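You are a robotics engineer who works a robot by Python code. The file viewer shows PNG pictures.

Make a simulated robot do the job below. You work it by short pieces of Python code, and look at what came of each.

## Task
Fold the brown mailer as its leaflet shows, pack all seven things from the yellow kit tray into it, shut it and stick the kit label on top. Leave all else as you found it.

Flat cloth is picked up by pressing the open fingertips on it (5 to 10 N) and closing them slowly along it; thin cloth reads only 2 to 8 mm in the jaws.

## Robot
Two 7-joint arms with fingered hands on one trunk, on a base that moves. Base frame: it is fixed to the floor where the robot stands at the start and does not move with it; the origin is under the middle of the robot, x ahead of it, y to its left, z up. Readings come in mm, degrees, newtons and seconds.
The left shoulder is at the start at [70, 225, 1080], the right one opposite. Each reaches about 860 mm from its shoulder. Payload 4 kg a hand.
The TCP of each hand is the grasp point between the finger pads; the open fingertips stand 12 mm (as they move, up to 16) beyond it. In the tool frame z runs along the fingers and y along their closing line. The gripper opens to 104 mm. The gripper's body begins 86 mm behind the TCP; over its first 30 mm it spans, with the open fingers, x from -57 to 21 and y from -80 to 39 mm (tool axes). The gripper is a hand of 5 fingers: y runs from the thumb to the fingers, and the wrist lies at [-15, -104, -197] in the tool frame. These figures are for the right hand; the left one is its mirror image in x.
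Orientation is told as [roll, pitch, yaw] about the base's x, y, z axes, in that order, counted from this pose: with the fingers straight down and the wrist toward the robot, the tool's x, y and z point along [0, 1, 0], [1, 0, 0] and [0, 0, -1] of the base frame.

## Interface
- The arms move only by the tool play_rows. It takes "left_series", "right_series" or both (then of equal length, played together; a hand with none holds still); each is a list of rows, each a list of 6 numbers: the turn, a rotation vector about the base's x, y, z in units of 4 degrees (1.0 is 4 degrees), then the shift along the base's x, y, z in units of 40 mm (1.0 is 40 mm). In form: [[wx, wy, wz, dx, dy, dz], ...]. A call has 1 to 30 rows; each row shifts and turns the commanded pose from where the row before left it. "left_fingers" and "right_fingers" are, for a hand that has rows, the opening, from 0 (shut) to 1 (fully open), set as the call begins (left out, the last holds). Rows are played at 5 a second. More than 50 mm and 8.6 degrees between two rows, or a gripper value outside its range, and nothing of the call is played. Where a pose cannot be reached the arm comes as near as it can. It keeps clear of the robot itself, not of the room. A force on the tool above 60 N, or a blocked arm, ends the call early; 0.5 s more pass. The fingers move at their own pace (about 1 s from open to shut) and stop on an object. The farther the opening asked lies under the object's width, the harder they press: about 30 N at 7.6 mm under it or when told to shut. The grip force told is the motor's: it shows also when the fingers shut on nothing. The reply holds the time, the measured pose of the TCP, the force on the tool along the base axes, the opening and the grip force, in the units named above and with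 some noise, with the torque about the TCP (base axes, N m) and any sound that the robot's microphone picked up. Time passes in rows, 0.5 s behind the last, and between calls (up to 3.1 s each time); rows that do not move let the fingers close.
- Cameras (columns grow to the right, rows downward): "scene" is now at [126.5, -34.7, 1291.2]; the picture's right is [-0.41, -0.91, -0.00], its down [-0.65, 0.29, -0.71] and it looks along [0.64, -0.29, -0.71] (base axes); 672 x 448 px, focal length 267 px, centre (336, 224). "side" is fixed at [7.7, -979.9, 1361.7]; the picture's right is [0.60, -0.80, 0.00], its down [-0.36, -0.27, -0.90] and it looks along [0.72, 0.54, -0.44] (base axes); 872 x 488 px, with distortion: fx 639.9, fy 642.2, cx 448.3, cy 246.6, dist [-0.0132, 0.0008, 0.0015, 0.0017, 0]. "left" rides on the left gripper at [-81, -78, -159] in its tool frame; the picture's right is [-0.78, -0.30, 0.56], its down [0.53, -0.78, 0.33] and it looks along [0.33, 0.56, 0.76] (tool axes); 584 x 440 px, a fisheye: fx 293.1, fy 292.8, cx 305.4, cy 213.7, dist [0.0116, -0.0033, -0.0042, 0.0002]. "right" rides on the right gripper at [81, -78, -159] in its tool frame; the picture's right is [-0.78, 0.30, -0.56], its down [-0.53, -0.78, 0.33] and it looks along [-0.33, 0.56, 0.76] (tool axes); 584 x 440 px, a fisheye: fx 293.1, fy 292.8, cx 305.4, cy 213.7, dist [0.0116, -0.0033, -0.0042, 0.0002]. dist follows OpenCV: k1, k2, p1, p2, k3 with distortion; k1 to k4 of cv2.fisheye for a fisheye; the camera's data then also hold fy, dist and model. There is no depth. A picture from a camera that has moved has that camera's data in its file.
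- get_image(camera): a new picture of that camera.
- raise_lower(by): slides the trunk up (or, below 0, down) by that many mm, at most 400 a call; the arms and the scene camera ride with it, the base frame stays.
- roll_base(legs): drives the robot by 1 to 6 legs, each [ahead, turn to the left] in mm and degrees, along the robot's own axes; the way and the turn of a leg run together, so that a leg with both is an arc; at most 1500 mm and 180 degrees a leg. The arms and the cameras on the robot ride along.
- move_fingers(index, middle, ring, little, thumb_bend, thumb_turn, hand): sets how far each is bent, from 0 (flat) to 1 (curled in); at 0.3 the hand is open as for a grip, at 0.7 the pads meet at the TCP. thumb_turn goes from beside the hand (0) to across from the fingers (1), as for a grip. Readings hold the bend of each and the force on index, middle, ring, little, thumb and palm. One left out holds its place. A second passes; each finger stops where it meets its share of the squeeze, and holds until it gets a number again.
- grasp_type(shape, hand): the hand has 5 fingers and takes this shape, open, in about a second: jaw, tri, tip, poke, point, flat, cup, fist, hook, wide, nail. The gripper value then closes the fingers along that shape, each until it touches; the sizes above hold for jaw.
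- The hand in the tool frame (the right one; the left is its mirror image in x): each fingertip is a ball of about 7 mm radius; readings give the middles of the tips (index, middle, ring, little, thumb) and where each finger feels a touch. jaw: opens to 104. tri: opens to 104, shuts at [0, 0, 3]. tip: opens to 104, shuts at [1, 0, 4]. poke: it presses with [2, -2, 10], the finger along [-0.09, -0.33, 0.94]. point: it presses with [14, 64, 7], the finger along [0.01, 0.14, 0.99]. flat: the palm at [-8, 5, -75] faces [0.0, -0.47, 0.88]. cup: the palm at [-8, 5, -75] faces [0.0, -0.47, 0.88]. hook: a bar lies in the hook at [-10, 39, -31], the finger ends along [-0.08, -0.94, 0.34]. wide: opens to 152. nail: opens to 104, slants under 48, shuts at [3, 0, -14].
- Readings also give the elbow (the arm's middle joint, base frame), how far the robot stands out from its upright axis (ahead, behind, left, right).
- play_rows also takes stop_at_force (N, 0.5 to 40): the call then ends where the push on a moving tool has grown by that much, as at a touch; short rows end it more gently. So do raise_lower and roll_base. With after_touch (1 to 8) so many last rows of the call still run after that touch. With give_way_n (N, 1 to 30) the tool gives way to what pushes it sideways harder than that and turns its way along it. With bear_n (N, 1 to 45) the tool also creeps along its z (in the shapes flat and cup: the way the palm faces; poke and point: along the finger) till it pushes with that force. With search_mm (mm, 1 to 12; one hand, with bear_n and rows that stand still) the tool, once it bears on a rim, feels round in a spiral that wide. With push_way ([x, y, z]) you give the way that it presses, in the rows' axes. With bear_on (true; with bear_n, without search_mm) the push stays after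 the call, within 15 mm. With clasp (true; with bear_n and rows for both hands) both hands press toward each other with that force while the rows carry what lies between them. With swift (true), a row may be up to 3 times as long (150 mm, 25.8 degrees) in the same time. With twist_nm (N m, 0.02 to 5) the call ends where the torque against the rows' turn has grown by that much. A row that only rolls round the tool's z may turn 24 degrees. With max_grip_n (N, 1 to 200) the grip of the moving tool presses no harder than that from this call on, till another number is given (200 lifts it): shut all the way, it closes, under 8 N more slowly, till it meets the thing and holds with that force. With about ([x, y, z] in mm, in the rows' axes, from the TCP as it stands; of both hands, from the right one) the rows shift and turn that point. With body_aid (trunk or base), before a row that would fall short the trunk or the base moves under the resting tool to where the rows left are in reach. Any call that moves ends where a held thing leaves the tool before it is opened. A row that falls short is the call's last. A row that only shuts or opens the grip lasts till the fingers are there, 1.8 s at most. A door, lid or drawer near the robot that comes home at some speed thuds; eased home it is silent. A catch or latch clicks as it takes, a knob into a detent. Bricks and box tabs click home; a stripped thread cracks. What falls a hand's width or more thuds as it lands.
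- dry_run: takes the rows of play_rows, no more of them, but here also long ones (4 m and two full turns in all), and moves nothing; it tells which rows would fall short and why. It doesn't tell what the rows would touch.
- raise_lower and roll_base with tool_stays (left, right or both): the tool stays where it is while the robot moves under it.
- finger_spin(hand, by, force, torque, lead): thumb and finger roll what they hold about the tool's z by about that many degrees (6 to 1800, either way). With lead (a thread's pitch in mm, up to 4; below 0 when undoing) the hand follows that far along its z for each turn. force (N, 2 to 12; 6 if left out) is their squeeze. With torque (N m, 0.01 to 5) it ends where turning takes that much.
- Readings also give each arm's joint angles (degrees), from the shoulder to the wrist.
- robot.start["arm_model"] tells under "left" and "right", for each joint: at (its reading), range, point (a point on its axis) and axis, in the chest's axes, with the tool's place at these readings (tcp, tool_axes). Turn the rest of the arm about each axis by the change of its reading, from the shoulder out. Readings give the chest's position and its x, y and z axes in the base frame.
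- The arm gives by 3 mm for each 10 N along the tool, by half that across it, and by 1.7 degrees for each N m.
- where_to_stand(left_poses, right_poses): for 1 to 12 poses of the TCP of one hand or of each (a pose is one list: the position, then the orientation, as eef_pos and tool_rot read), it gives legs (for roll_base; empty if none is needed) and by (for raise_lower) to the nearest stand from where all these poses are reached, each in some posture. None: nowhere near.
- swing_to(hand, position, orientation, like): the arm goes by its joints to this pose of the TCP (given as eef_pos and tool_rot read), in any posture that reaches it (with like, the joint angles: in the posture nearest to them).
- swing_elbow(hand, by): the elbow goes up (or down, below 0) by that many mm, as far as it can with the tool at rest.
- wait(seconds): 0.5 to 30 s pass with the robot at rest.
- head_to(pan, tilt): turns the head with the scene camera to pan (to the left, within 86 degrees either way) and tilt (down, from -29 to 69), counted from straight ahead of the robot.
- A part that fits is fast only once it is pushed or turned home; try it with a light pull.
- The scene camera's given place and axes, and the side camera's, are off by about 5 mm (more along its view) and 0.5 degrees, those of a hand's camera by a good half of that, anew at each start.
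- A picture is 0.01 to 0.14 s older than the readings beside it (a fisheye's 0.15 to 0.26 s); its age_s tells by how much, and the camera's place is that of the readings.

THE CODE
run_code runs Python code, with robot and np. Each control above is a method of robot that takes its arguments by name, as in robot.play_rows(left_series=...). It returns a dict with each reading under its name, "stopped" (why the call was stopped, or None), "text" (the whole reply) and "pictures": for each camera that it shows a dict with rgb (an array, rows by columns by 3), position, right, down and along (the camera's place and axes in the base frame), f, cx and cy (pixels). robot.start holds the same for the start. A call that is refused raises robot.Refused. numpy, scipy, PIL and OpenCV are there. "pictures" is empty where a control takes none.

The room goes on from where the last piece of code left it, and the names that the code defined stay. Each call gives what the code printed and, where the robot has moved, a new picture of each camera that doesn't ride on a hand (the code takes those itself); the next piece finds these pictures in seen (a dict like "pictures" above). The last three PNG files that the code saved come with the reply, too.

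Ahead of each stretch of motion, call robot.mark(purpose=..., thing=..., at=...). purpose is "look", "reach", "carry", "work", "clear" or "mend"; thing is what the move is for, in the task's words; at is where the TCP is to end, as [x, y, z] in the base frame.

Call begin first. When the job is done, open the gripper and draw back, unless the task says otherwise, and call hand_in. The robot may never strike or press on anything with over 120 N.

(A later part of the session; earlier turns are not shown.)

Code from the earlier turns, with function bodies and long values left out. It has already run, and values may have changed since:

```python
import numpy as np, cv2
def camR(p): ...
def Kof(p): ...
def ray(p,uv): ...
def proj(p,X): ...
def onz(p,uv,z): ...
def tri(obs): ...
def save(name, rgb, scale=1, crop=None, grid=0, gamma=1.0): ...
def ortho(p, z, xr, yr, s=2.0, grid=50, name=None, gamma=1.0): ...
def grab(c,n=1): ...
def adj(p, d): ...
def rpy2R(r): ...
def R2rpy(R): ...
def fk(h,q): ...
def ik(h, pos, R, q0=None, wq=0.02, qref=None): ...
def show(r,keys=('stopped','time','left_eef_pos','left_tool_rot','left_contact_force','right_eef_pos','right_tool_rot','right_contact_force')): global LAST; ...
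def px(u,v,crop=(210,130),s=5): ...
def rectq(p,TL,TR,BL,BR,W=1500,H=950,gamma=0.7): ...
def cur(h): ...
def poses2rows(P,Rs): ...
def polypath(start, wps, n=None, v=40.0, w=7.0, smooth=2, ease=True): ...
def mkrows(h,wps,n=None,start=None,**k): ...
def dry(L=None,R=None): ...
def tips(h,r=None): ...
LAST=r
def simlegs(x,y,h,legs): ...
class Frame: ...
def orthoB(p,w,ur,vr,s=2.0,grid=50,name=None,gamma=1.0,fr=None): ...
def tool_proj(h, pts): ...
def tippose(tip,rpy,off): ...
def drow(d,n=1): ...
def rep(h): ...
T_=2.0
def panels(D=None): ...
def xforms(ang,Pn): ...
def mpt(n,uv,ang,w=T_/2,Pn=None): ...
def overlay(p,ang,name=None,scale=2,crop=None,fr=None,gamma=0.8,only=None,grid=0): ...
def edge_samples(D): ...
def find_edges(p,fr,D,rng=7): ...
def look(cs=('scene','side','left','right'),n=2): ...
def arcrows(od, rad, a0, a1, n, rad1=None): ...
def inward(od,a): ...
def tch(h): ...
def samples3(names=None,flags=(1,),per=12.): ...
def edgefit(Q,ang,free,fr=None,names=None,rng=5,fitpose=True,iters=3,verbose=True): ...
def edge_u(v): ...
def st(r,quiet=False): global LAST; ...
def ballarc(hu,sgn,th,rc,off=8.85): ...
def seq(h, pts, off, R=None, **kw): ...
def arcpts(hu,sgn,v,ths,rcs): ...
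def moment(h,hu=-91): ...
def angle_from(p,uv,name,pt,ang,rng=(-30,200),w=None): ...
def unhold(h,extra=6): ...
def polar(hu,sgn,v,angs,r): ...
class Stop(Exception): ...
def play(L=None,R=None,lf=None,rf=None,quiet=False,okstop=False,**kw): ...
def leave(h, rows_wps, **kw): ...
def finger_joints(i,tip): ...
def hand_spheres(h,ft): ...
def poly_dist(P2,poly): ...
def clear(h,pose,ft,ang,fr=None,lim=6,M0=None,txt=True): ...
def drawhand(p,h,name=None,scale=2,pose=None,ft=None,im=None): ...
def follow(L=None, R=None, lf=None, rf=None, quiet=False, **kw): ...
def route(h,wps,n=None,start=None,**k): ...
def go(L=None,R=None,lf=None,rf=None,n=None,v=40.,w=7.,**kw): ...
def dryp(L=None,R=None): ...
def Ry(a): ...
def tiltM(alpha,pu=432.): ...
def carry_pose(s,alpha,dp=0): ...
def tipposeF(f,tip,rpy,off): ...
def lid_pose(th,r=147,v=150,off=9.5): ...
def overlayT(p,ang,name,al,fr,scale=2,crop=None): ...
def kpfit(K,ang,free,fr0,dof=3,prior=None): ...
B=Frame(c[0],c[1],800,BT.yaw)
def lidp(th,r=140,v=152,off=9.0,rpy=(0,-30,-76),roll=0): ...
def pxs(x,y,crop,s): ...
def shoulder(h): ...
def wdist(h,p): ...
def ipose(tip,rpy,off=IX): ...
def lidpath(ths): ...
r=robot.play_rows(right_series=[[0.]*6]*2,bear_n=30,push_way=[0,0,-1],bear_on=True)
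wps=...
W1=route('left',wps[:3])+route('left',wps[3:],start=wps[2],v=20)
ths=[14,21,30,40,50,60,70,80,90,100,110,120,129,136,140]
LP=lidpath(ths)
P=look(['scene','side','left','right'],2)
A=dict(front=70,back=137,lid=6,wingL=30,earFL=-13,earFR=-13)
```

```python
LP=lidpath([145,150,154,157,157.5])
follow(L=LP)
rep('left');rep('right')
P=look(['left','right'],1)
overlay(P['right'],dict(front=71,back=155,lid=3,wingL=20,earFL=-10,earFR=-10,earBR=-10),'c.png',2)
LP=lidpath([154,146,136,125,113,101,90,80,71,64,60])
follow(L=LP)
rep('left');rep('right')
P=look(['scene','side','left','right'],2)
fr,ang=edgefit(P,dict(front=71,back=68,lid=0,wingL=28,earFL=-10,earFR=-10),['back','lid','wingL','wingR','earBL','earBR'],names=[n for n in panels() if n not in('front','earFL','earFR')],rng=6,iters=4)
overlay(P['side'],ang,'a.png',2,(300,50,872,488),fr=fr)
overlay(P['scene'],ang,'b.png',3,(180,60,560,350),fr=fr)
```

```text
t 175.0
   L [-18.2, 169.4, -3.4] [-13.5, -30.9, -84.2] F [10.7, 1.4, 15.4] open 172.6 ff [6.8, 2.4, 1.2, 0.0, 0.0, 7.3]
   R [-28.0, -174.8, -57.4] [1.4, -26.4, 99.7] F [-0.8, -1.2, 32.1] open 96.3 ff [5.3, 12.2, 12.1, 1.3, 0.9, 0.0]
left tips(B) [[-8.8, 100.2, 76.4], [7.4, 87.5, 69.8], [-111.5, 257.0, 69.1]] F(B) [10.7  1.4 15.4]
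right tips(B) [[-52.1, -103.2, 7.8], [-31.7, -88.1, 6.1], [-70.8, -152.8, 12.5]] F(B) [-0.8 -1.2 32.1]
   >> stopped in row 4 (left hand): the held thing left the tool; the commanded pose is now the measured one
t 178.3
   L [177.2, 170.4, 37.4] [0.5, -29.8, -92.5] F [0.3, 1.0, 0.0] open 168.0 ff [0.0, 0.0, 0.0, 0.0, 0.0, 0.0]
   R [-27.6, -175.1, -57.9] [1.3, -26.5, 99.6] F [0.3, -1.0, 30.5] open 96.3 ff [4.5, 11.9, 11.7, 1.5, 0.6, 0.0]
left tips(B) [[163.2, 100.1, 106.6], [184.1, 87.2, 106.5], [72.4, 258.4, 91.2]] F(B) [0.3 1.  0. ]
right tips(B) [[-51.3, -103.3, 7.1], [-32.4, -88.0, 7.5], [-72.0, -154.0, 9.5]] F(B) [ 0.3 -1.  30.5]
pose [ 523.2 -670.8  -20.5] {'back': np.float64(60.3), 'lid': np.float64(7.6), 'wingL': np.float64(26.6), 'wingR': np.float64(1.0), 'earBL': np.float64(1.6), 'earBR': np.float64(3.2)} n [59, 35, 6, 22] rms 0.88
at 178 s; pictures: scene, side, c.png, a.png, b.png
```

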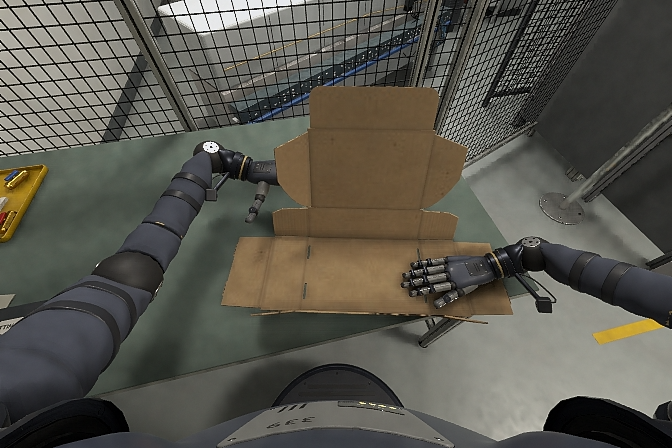

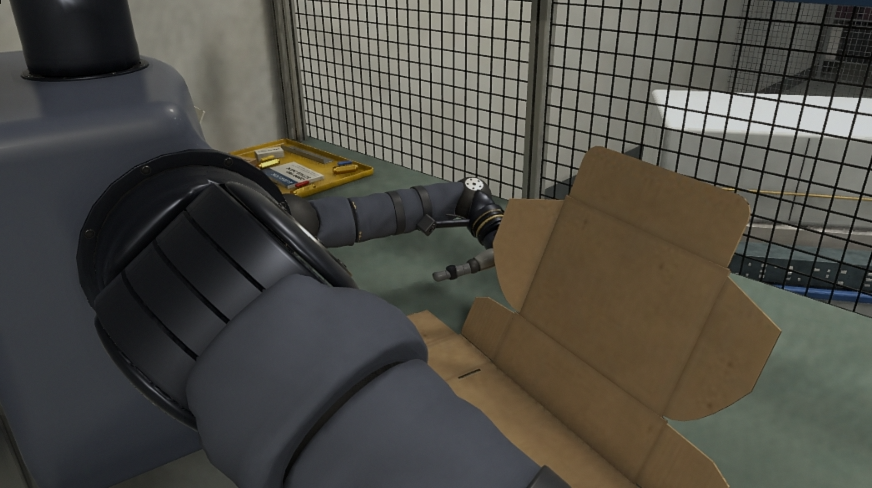

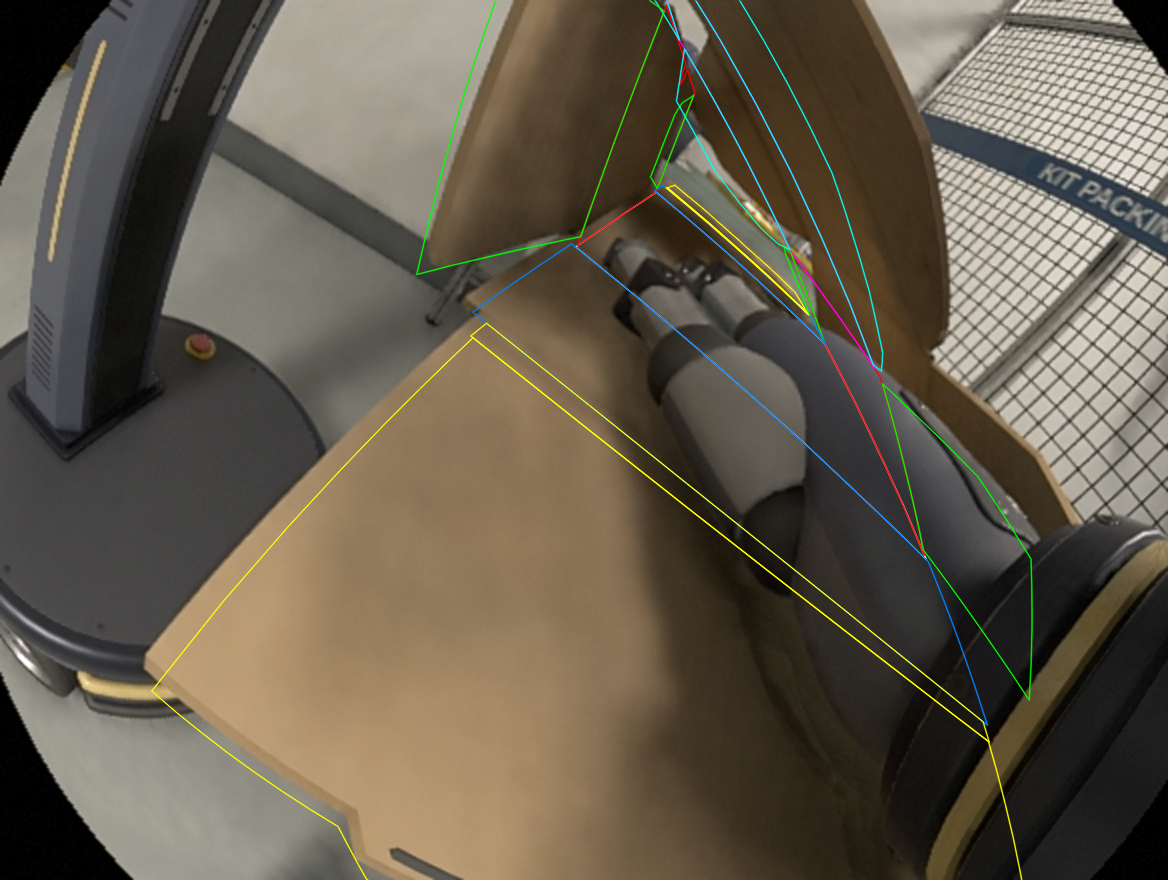

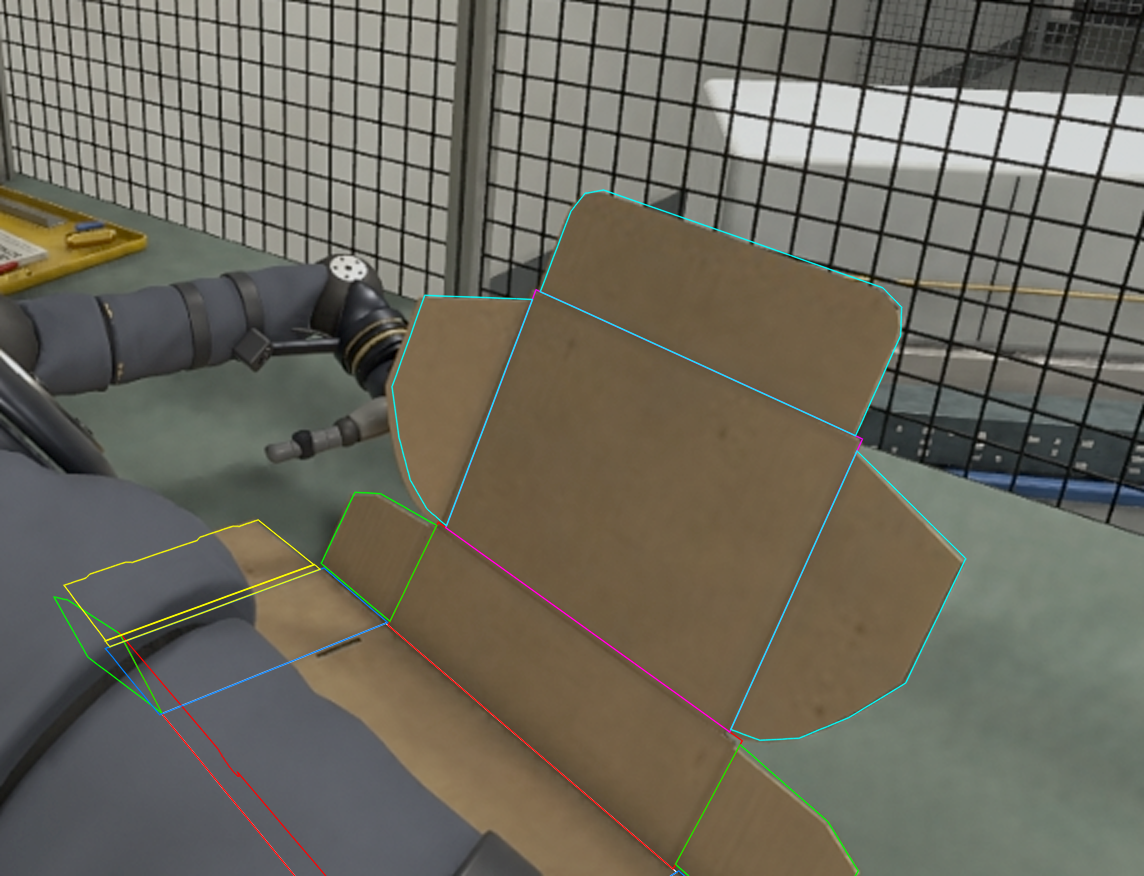

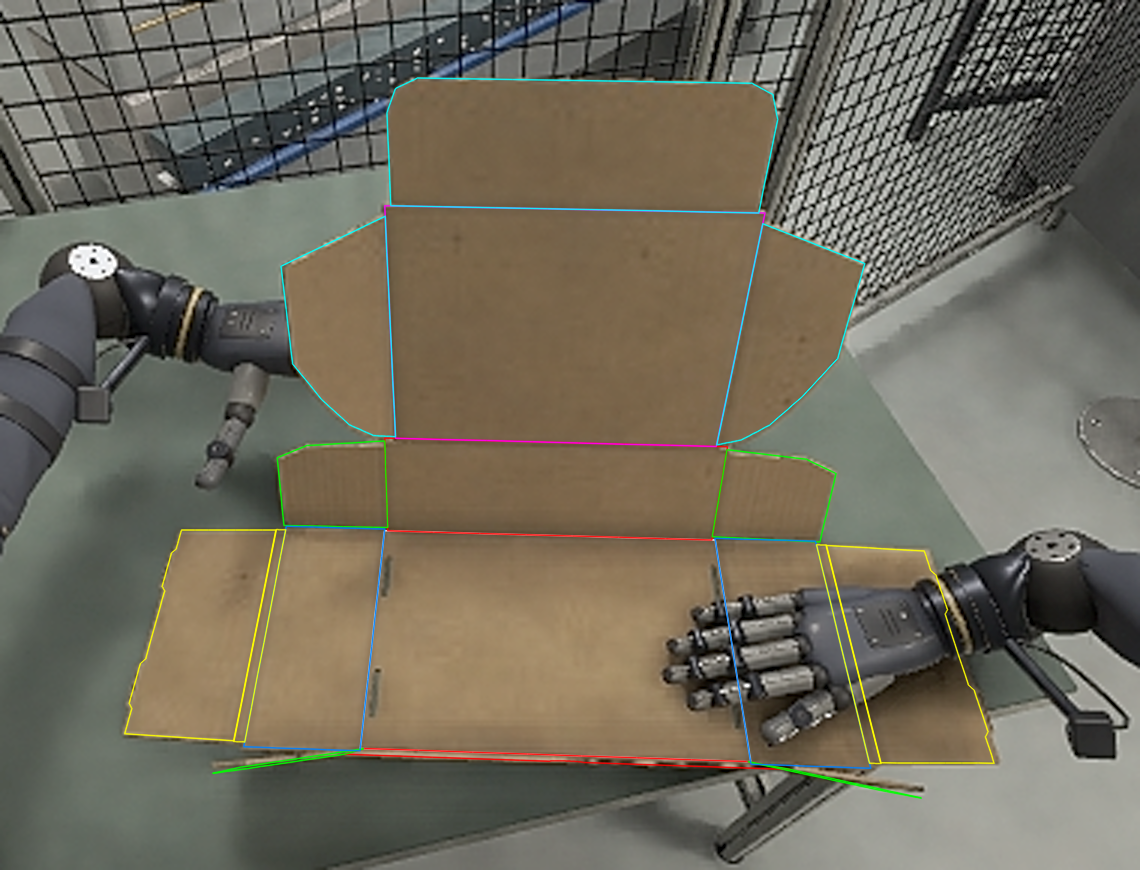

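```python
B.set(523.2,-670.8,800,-20.5)
ANG=dict(front=71,back=60,lid=7.6,wingL=27,wingR=1,earFL=-9,earFR=-9,earBL=1,earBR=3)
def paddle(name,ang,flat_pt,rpy,ft,fingers=(0,1,2,3),soft=3.,rad=8.7,side=-1):
    # place the hand so that its leading fingertip touches the outer face (side=-1) of the panel at flat_pt
    M=xforms(ang,panels())[name]; n=M[:3,2]*side
    R=B.rot(list(rpy)); RB=np.stack([B.l(B.w([0,0,0])+R[:,k]) for k in range(3)],1)
    T=np.array(ft,float)[list(fingers)]@RB.T; d=T@n; w=np.exp(-(d-d.min())/soft); w/=w.sum()
    ref=w@T; ref=ref-n*(ref@n-d.min())
    tgt=M[:3,:3]@np.r_[flat_pt,T_/2]+M[:3,3]+n*rad
    return (B.w(tgt-ref),R)
FTL=np.array([[-12.6,96.3,-25.],[10.6,105.6,-19.1],[33.2,98.2,-24.2],[54.8,76.,-35.9],[-107.6,-44.,-88.]])
def earpath(name,phis,wall,walls,rpys,ft,r=68,h=30,fingers=(0,1,2,3),hand='left',show=True,base=None):
    out=[]; s=1 if name[-1]=='L' else -1; f=1 if name[3]=='B' else -1
    for i,ph in enumerate(phis):
        A=dict(base or ANG); A[name]=ph; A[wall]=np.interp(ph,*walls)
        rp=[np.interp(ph,rpys[0],np.array(rpys[1])[:,k]) for k in range(3)]
        p=paddle(name,A,(f*(91.3+h),s*(135.7+r)),rp,ft,fingers,soft=5); out.append(p)
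        if show: print(ph,B.l(p[0]+p[1]@ft[1]).round(0),wdist(hand,p),clear(hand,p,ft,A,lim=7))
    return out
phis=[-8,8,25,42,60,78,95,112,128,142,152]
PB=earpath('earBL',phis,'back',([0,15,90,150],[60,68,60,53]),([0,70,150],[(0,-8,-92),(0,-8,-78),(0,-5,-55)]),FTL)
print()
A2=dict(ANG,earBL=75)
PF=earpath('earFL',[-20,-5,12,30,48,66,84,102,120,138,152],'front',([-10,10,90,150],[71,79,71,64]),([0,70,150],[(0,-8,-75),(0,-8,-85),(0,-8,-105)]),FTL,base=A2)
```

```text
-8 [145. 191.  13.] 554.0 index-earBL:-9.1, middle-table:6.0
8 [127. 194.  24.] 529.0 index-earBL:-3.2
25 [107. 193.  32.] 497.0 index-earBL:0.0
42 [ 92. 186.  40.] 466.0 index-earBL:0.0
60 [ 76. 174.  48.] 433.0 index-earBL:0.0, middle-earBL:6.9
78 [ 62. 157.  56.] 397.0 index-earBL:-0.0, middle-earBL:1.1
95 [ 54. 139.  60.] 365.0 middle-earBL:-0.0, index-earBL:3.9
112 [ 53. 119.  61.] 342.0 middle-earBL:0.0
128 [57. 99. 59.] 329.0 middle-earBL:0.0
142 [65. 83. 53.] 325.0 middle-earBL:0.0, ring-earBL:4.2
152 [71. 72. 47.] 328.0 middle-earBL:0.0, ring-earBL:1.6

-20 [-165.  155.    7.] 276.0 little-earFL:-5.9, middle-table:-0.7, ring-table:3.3
-5 [-149.  161.   13.] 280.0 little-earFL:-1.2, middle-table:5.7
12 [-127.  166.   20.] 291.0 little-earFL:-0.0
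30 [-103.  172.   27.] 308.0 little-earFL:0.0, ring-earFL:2.3
48 [-77. 176.  36.] 327.0 ring-earFL:-0.0, middle-earFL:6.1
66 [-55. 166.  44.] 343.0 middle-earFL:0.0, ring-earFL:0.4
84 [-41. 151.  49.] 358.0 middle-earFL:-0.0, ring-earFL:6.2
102 [-35. 130.  52.] 371.0 middle-earFL:-0.0, index-earFL:6.9
120 [-36. 105.  51.] 381.0 middle-earFL:-0.0, index-earFL:2.1
138 [-43.  83.  47.] 389.0 index-earFL:0.0, middle-earFL:2.7
152 [-52.  68.  42.] 393.0 index-earFL:0.0, middle-earFL:6.6
at 178 s; pictures: none, as the robot has not moved
```

```python
MID=FTL[1]
def mpose(tip,rpy,h='left',off=None):
    off=np.array(off if off is not None else (MID if h=='left' else MID*[-1,1,1]),float); R=B.rot(list(rpy)); return (B.w(tip)-R@off,R)
def chk(h,W,ft,A,lim=6):
    for p in W: 
        s=clear(h,p,ft,A,lim=lim); print(B.l(p[0]+p[1]@np.array(ft[1])).round(0),wdist(h,p),s)
PB=earpath('earBL',[8,25,42,60,78,95,112,128,142,152],'back',([0,15,90,150],[60,68,60,53]),([0,70,150],[(0,-10,-92),(0,-8,-78),(0,-5,-55)]),FTL,show=False)
st0=mpose([163,186,26],(0,-12,-92))
W=route('left',[mpose([185,150,70],(0,-22,-92)),st0],v=42)
chk('left',W,FTL,ANG,10)
W=W+[mpose([147,190,22],(0,-11,-92))]+PB
print(dryp(L=W))
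```

```text
[185. 100.  99.] 583.0 index-lid:7.2, index-wingL:7.2
[185. 128.  82.] 586.0 
[182. 155.  64.] 587.0 
[169. 175.  39.] 577.0 
[163. 186.  26.] 573.0 
every row is in reach
at 178 s; pictures: scene, side
```

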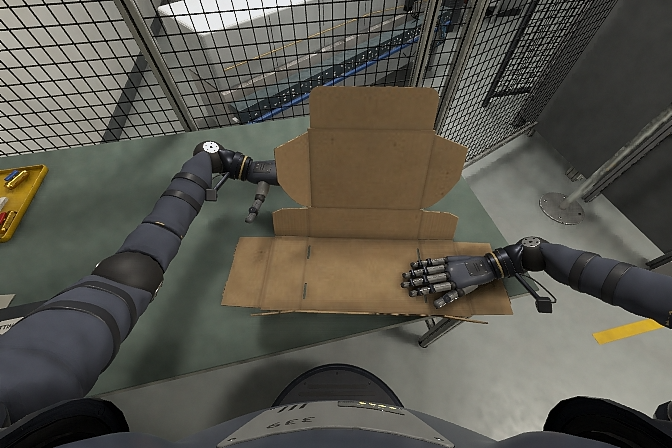

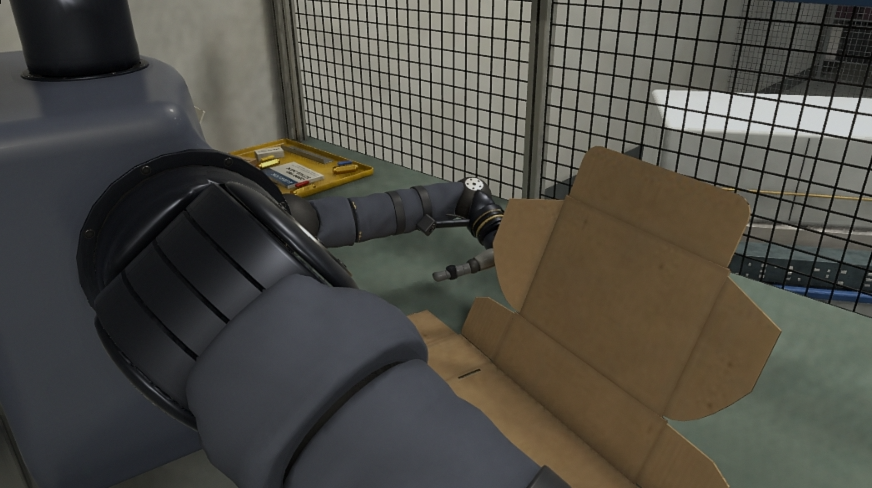

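```python
robot.mark(purpose='work',thing='back left ear of the brown mailer',at=PB[-2][0].round(0).tolist())
follow(L=W[:-1])
rep('left');print(LAST['left_touch'])
P=look(['scene','side','left'],2)
A=dict(ANG,earBL=142,back=54)
overlay(P['side'],A,'a.png',3,(350,150,750,450))
overlay(P['scene'],A,'b.png',4,(200,130,480,340))
overlay(P['left'],A,'c.png',2)
```

```text
t 181.8
   L [1.9, 163.2, 25.1] [-0.2, -5.3, -57.3] F [-0.5, 1.1, 0.6] open 167.9 ff [0.1, 0.6, 0.0, 0.0, 0.1, 0.0]
   R [-27.9, -175.7, -57.7] [1.3, -26.5, 99.3] F [-0.6, -1.4, 30.5] open 96.3 ff [4.9, 11.8, 11.9, 0.8, 1.1, 0.1]
left tips(B) [[43.3, 79.0, 58.8], [67.1, 81.5, 53.5], [-117.5, 150.3, 110.0]] F(B) [-0.5  1.1  0.6]
[None, [16.4, 113.9, -19.3], None, None, None]
at 182 s; pictures: scene, side, a.png, b.png, c.png
```

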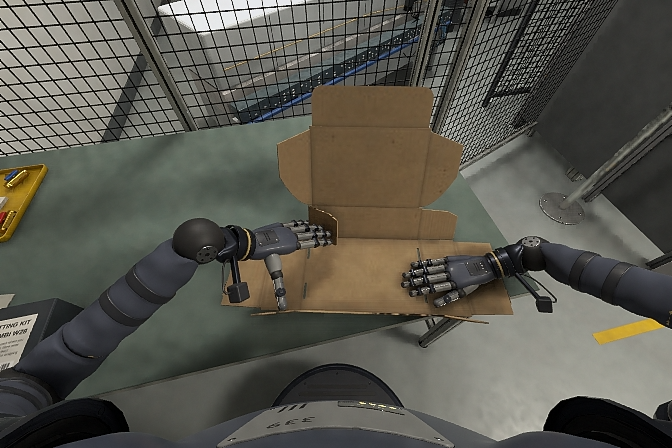

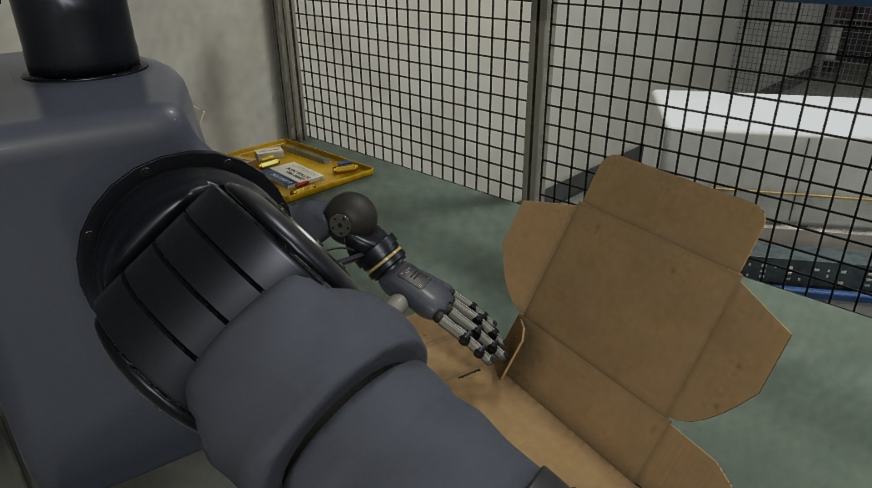

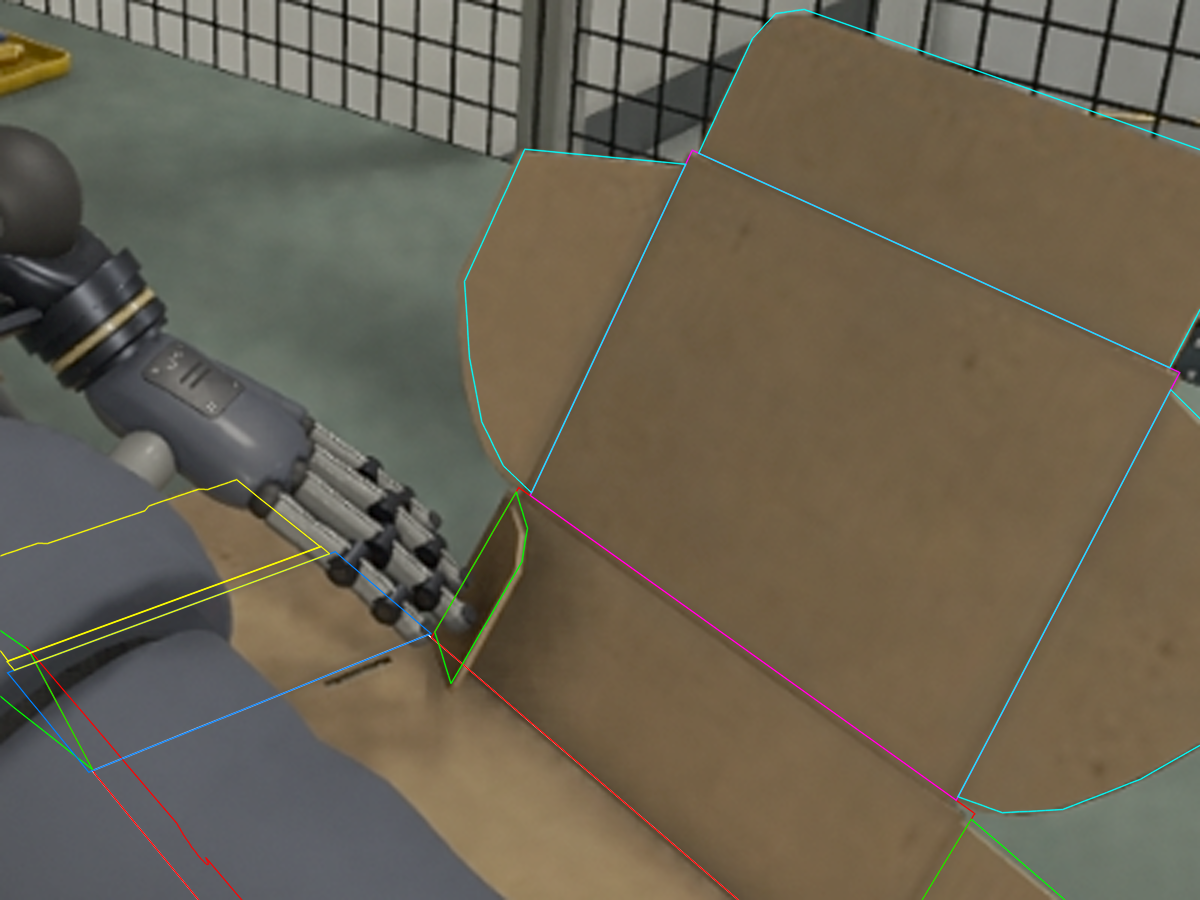

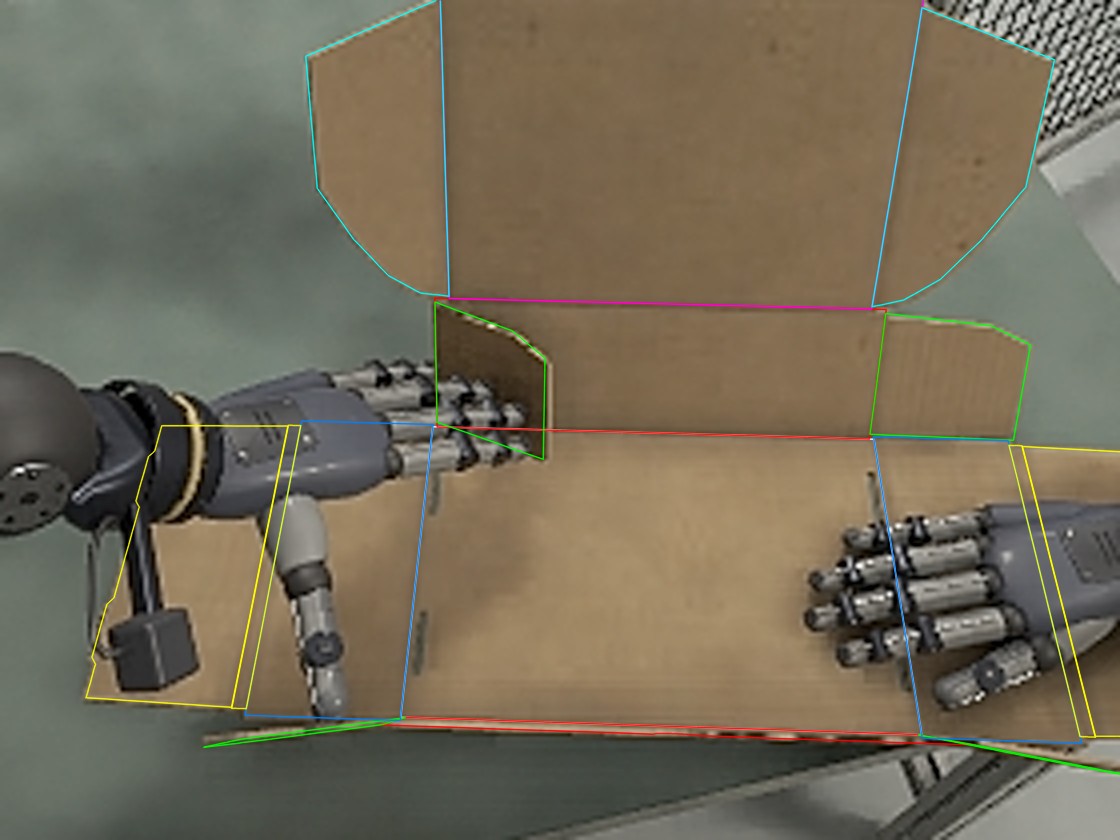

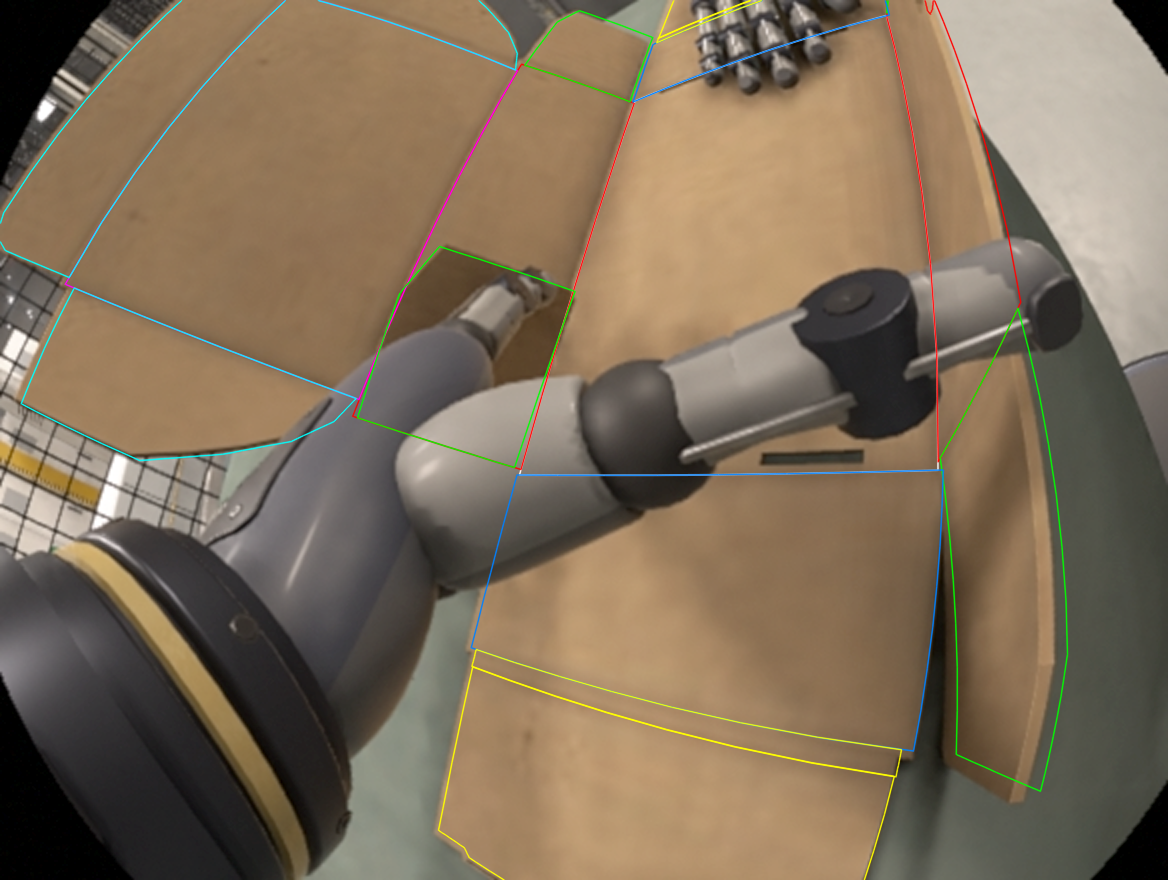

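```python
ANG.update(front=73,earFL=-7,earFR=-7)
PB2=earpath('earBL',[152,159,140,115,92],'back',([0,15,90,150],[60,68,58,51]),([0,70,150],[(0,-8,-80),(0,-8,-68),(0,-5,-55)]),FTL,show=False)
A2=dict(ANG,earBL=78)
PF=earpath('earFL',[-5,12,30,48,66,84,102,120,138,150,159],'front',([-10,10,90,150],[73,80,73,65]),([0,70,150],[(0,-8,-75),(0,-8,-85),(0,-8,-105)]),FTL,base=A2,show=False,h=33)
Wm=route('left',[mpose([0,185,85],(0,-12,-70)),mpose([-90,190,98],(0,-14,-72)),mpose([-178,168,80],(0,-12,-74)),mpose([-174,158,24],(0,-9,-75))],start=PB2[-1],v=46,ease=False)
chk('left',Wm,FTL,A2,12)
W=PB2+Wm+PF
print(len(W)); print(dryp(L=W))
```

```text
[ 24. 168.  75.] 338.0 middle-earBL:8.6
[-15. 186.  87.] 323.0 
[-59. 188.  94.] 296.0 
[-103.  187.   95.] 272.0 
[-145.  176.   87.] 249.0 ring-earFL:9.3
[-177.  166.   70.] 239.0 
[-174.  158.   24.] 265.0 
23
every row is in reach
at 182 s; pictures: scene, side
```

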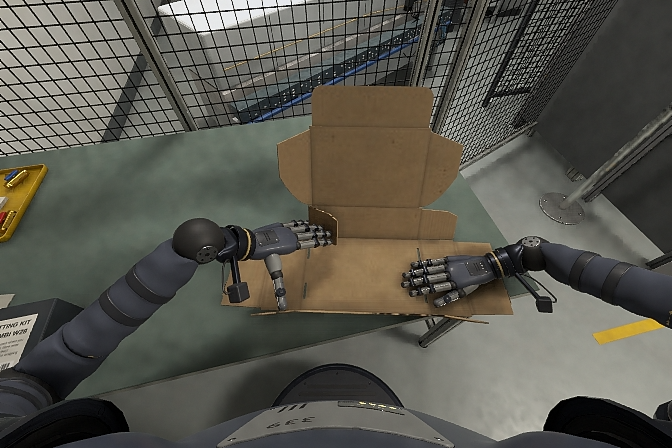

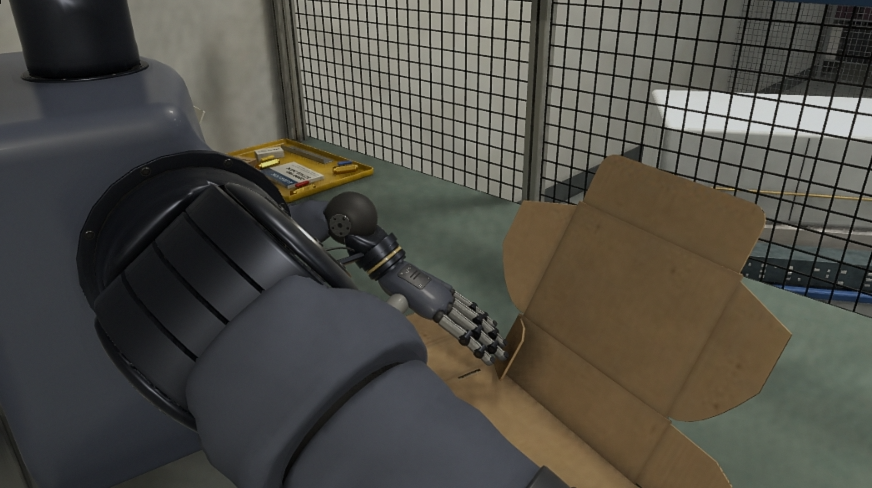

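```python
Wm=route('left',[mpose([0,185,85],(0,-12,-70)),mpose([-90,190,100],(0,-18,-73)),mpose([-176,168,82],(0,-19,-77)),mpose([-174,158,24],(0,-10,-76))],start=PB2[-1],v=46,ease=False)
W=PB2+Wm
print(dryp(L=W+PF))
robot.mark(purpose='work',thing='left ears of the brown mailer',at=PF[-1][0].round(0).tolist())
follow(L=W)
P=look(['scene','side'],2)
for e in [60,70,80]: print(e,proj(P['scene'],B.w(mpt('earBL',[(157,222),(95,222)],dict(ANG,earBL=e)))).round(0).tolist())
overlay(P['scene'],dict(ANG,earBL=75),'b.png',4,(160,130,480,380),grid=20)
overlay(P['side'],dict(ANG,earBL=75),'a.png',3,(350,150,750,450))
```

```text
every row is in reach
t 185.8
   L [-210.8, 256.6, -13.6] [0.4, -10.2, -75.8] F [-0.1, 0.1, 0.4] open 168.0 ff [0.0, 0.1, 0.0, 0.0, 0.0, 0.0]
   R [-27.9, -175.5, -57.7] [1.3, -26.2, 99.4] F [1.2, -0.5, 31.2] open 96.3 ff [4.7, 11.8, 11.7, 1.4, 1.0, 0.1]
60 [[284.0, 226.0], [286.0, 250.0]]
70 [[289.0, 227.0], [291.0, 252.0]]
80 [[296.0, 228.0], [297.0, 253.0]]
at 186 s; pictures: scene, side, b.png, a.png
```

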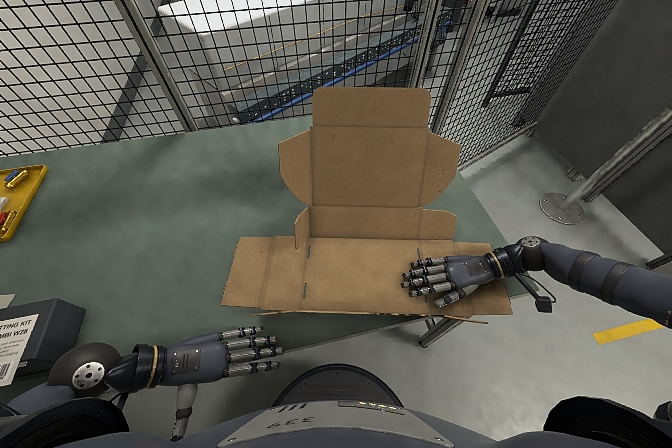

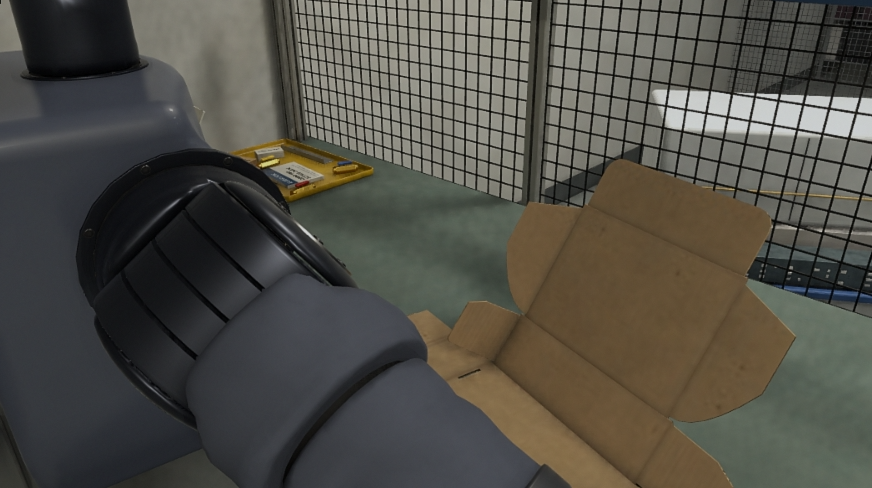

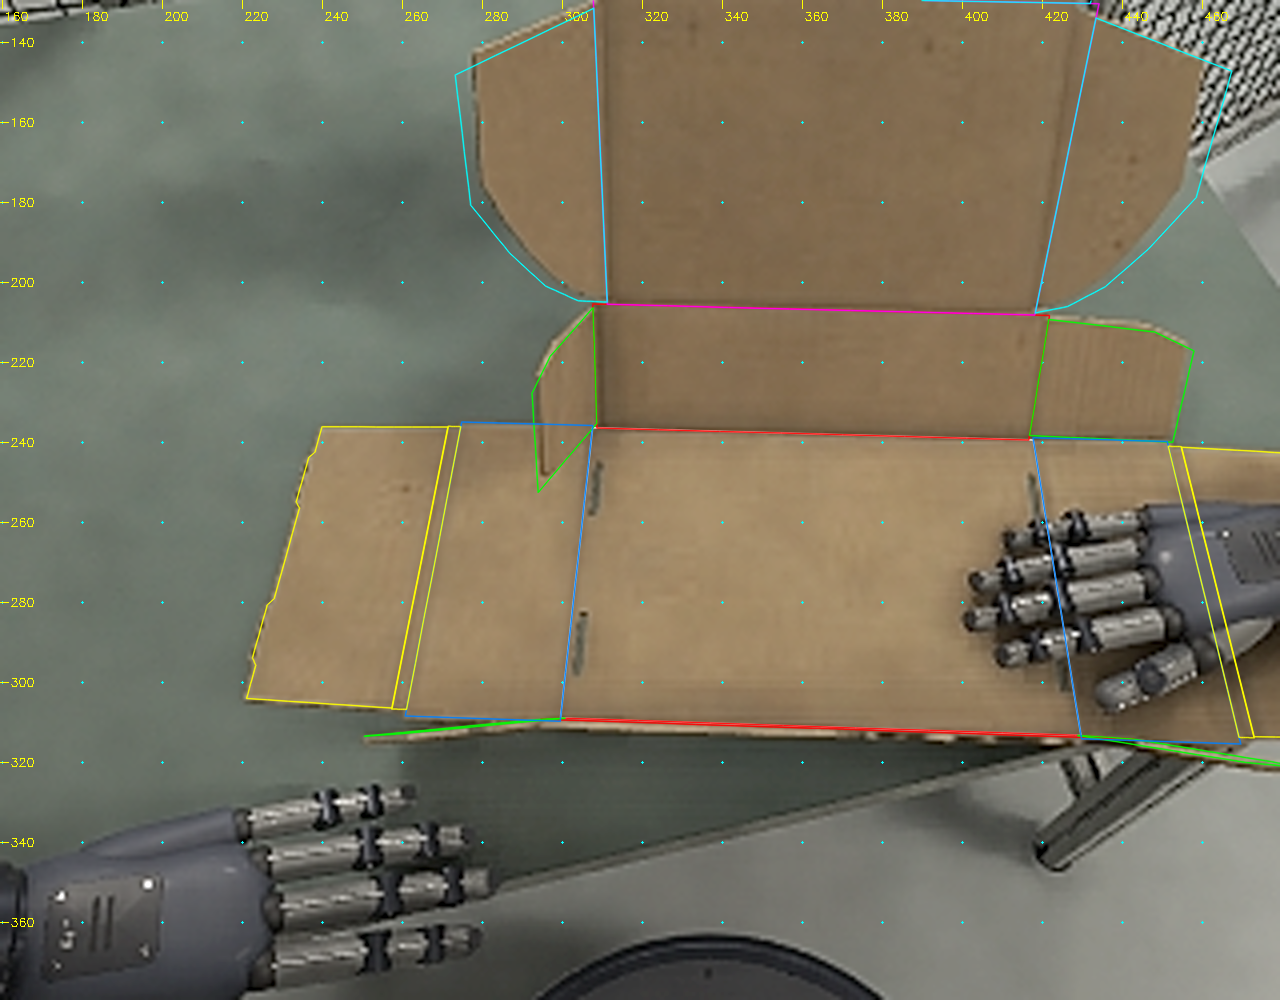

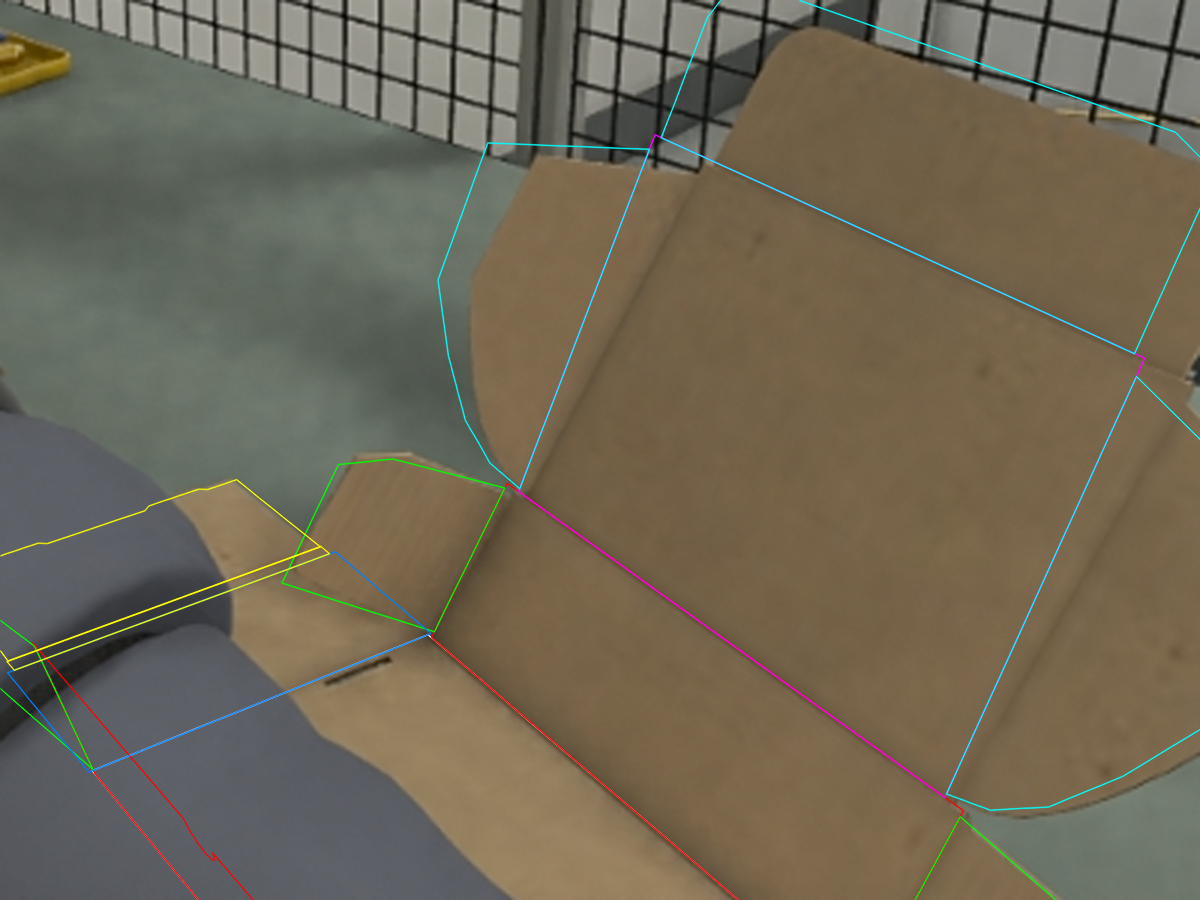

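```python
fr,ang=edgefit(P,dict(ANG,back=52,lid=7,earBL=77),['back','lid','wingL','wingR','earBR'],names=['lid','tuck','wingL','wingR','earBR','inL','inR'],rng=6,iters=3)
ANG.update(back=float(ang['back']),lid=float(ang['lid']),earBL=77)
def earpath(name,phis,wall,walls,rpys,ft,r=68,hs=([0,180],[30,30]),fingers=(0,1,2,3),hand='left',show=True,base=None):
    out=[]; s=1 if name[-1]=='L' else -1; f=1 if name[3]=='B' else -1
    for i,ph in enumerate(phis):
        A=dict(base or ANG); A[name]=ph; A[wall]=np.interp(ph,*walls)
        rp=[np.interp(ph,rpys[0],np.array(rpys[1])[:,k]) for k in range(3)]
        p=paddle(name,A,(f*(91.3+np.interp(ph,*hs)),s*(135.7+r)),rp,ft,fingers,soft=5); out.append(p)
        if show: print(ph,B.l(p[0]+p[1]@ft[1]).round(0),wdist(hand,p),clear(hand,p,ft,A,lim=7))
    return out
PF=earpath('earFL',[-5,12,30,48,66,84,102,120,136,148,153],'front',([-10,10,90,150],[73,80,75,70]),([0,70,150],[(0,-8,-75),(0,-8,-85),(0,-8,-105)]),FTL,r=70,hs=([20,110],[36,18]))
print(dryp(L=PF))
```

```text
pose [ 521.6 -670.6  -20.4] {'back': np.float64(53.0), 'lid': np.float64(4.2), 'wingL': np.float64(29.4), 'wingR': np.float64(-0.4), 'earBR': np.float64(1.4)} n [52, 34] rms 0.67
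-5 [-150.  163.   19.] 277.0 little-earFL:-0.8
12 [-127.  168.   26.] 289.0 little-earFL:-0.0
30 [-102.  174.   31.] 309.0 little-earFL:0.0, ring-earFL:2.1
48 [-74. 177.  36.] 332.0 ring-earFL:-0.0, middle-earFL:6.2
66 [-50. 167.  39.] 352.0 middle-earFL:0.0, ring-earFL:0.3
84 [-34. 151.  40.] 371.0 middle-earFL:-0.0, ring-earFL:6.5
102 [-26. 129.  38.] 387.0 little-earBL:-0.7, middle-earFL:-0.0, index-earFL:6.7
120 [-26. 104.  36.] 399.0 middle-earFL:-0.0, index-earFL:1.6, little-earBL:2.9
136 [-31.  83.  33.] 407.0 index-earFL:-0.0, middle-earFL:3.0
148 [-39.  70.  30.] 411.0 index-earFL:-0.0, middle-earFL:6.4
153 [-43.  65.  28.] 410.0 index-earFL:0.0
every row is in reach
at 186 s; pictures: scene, side
```

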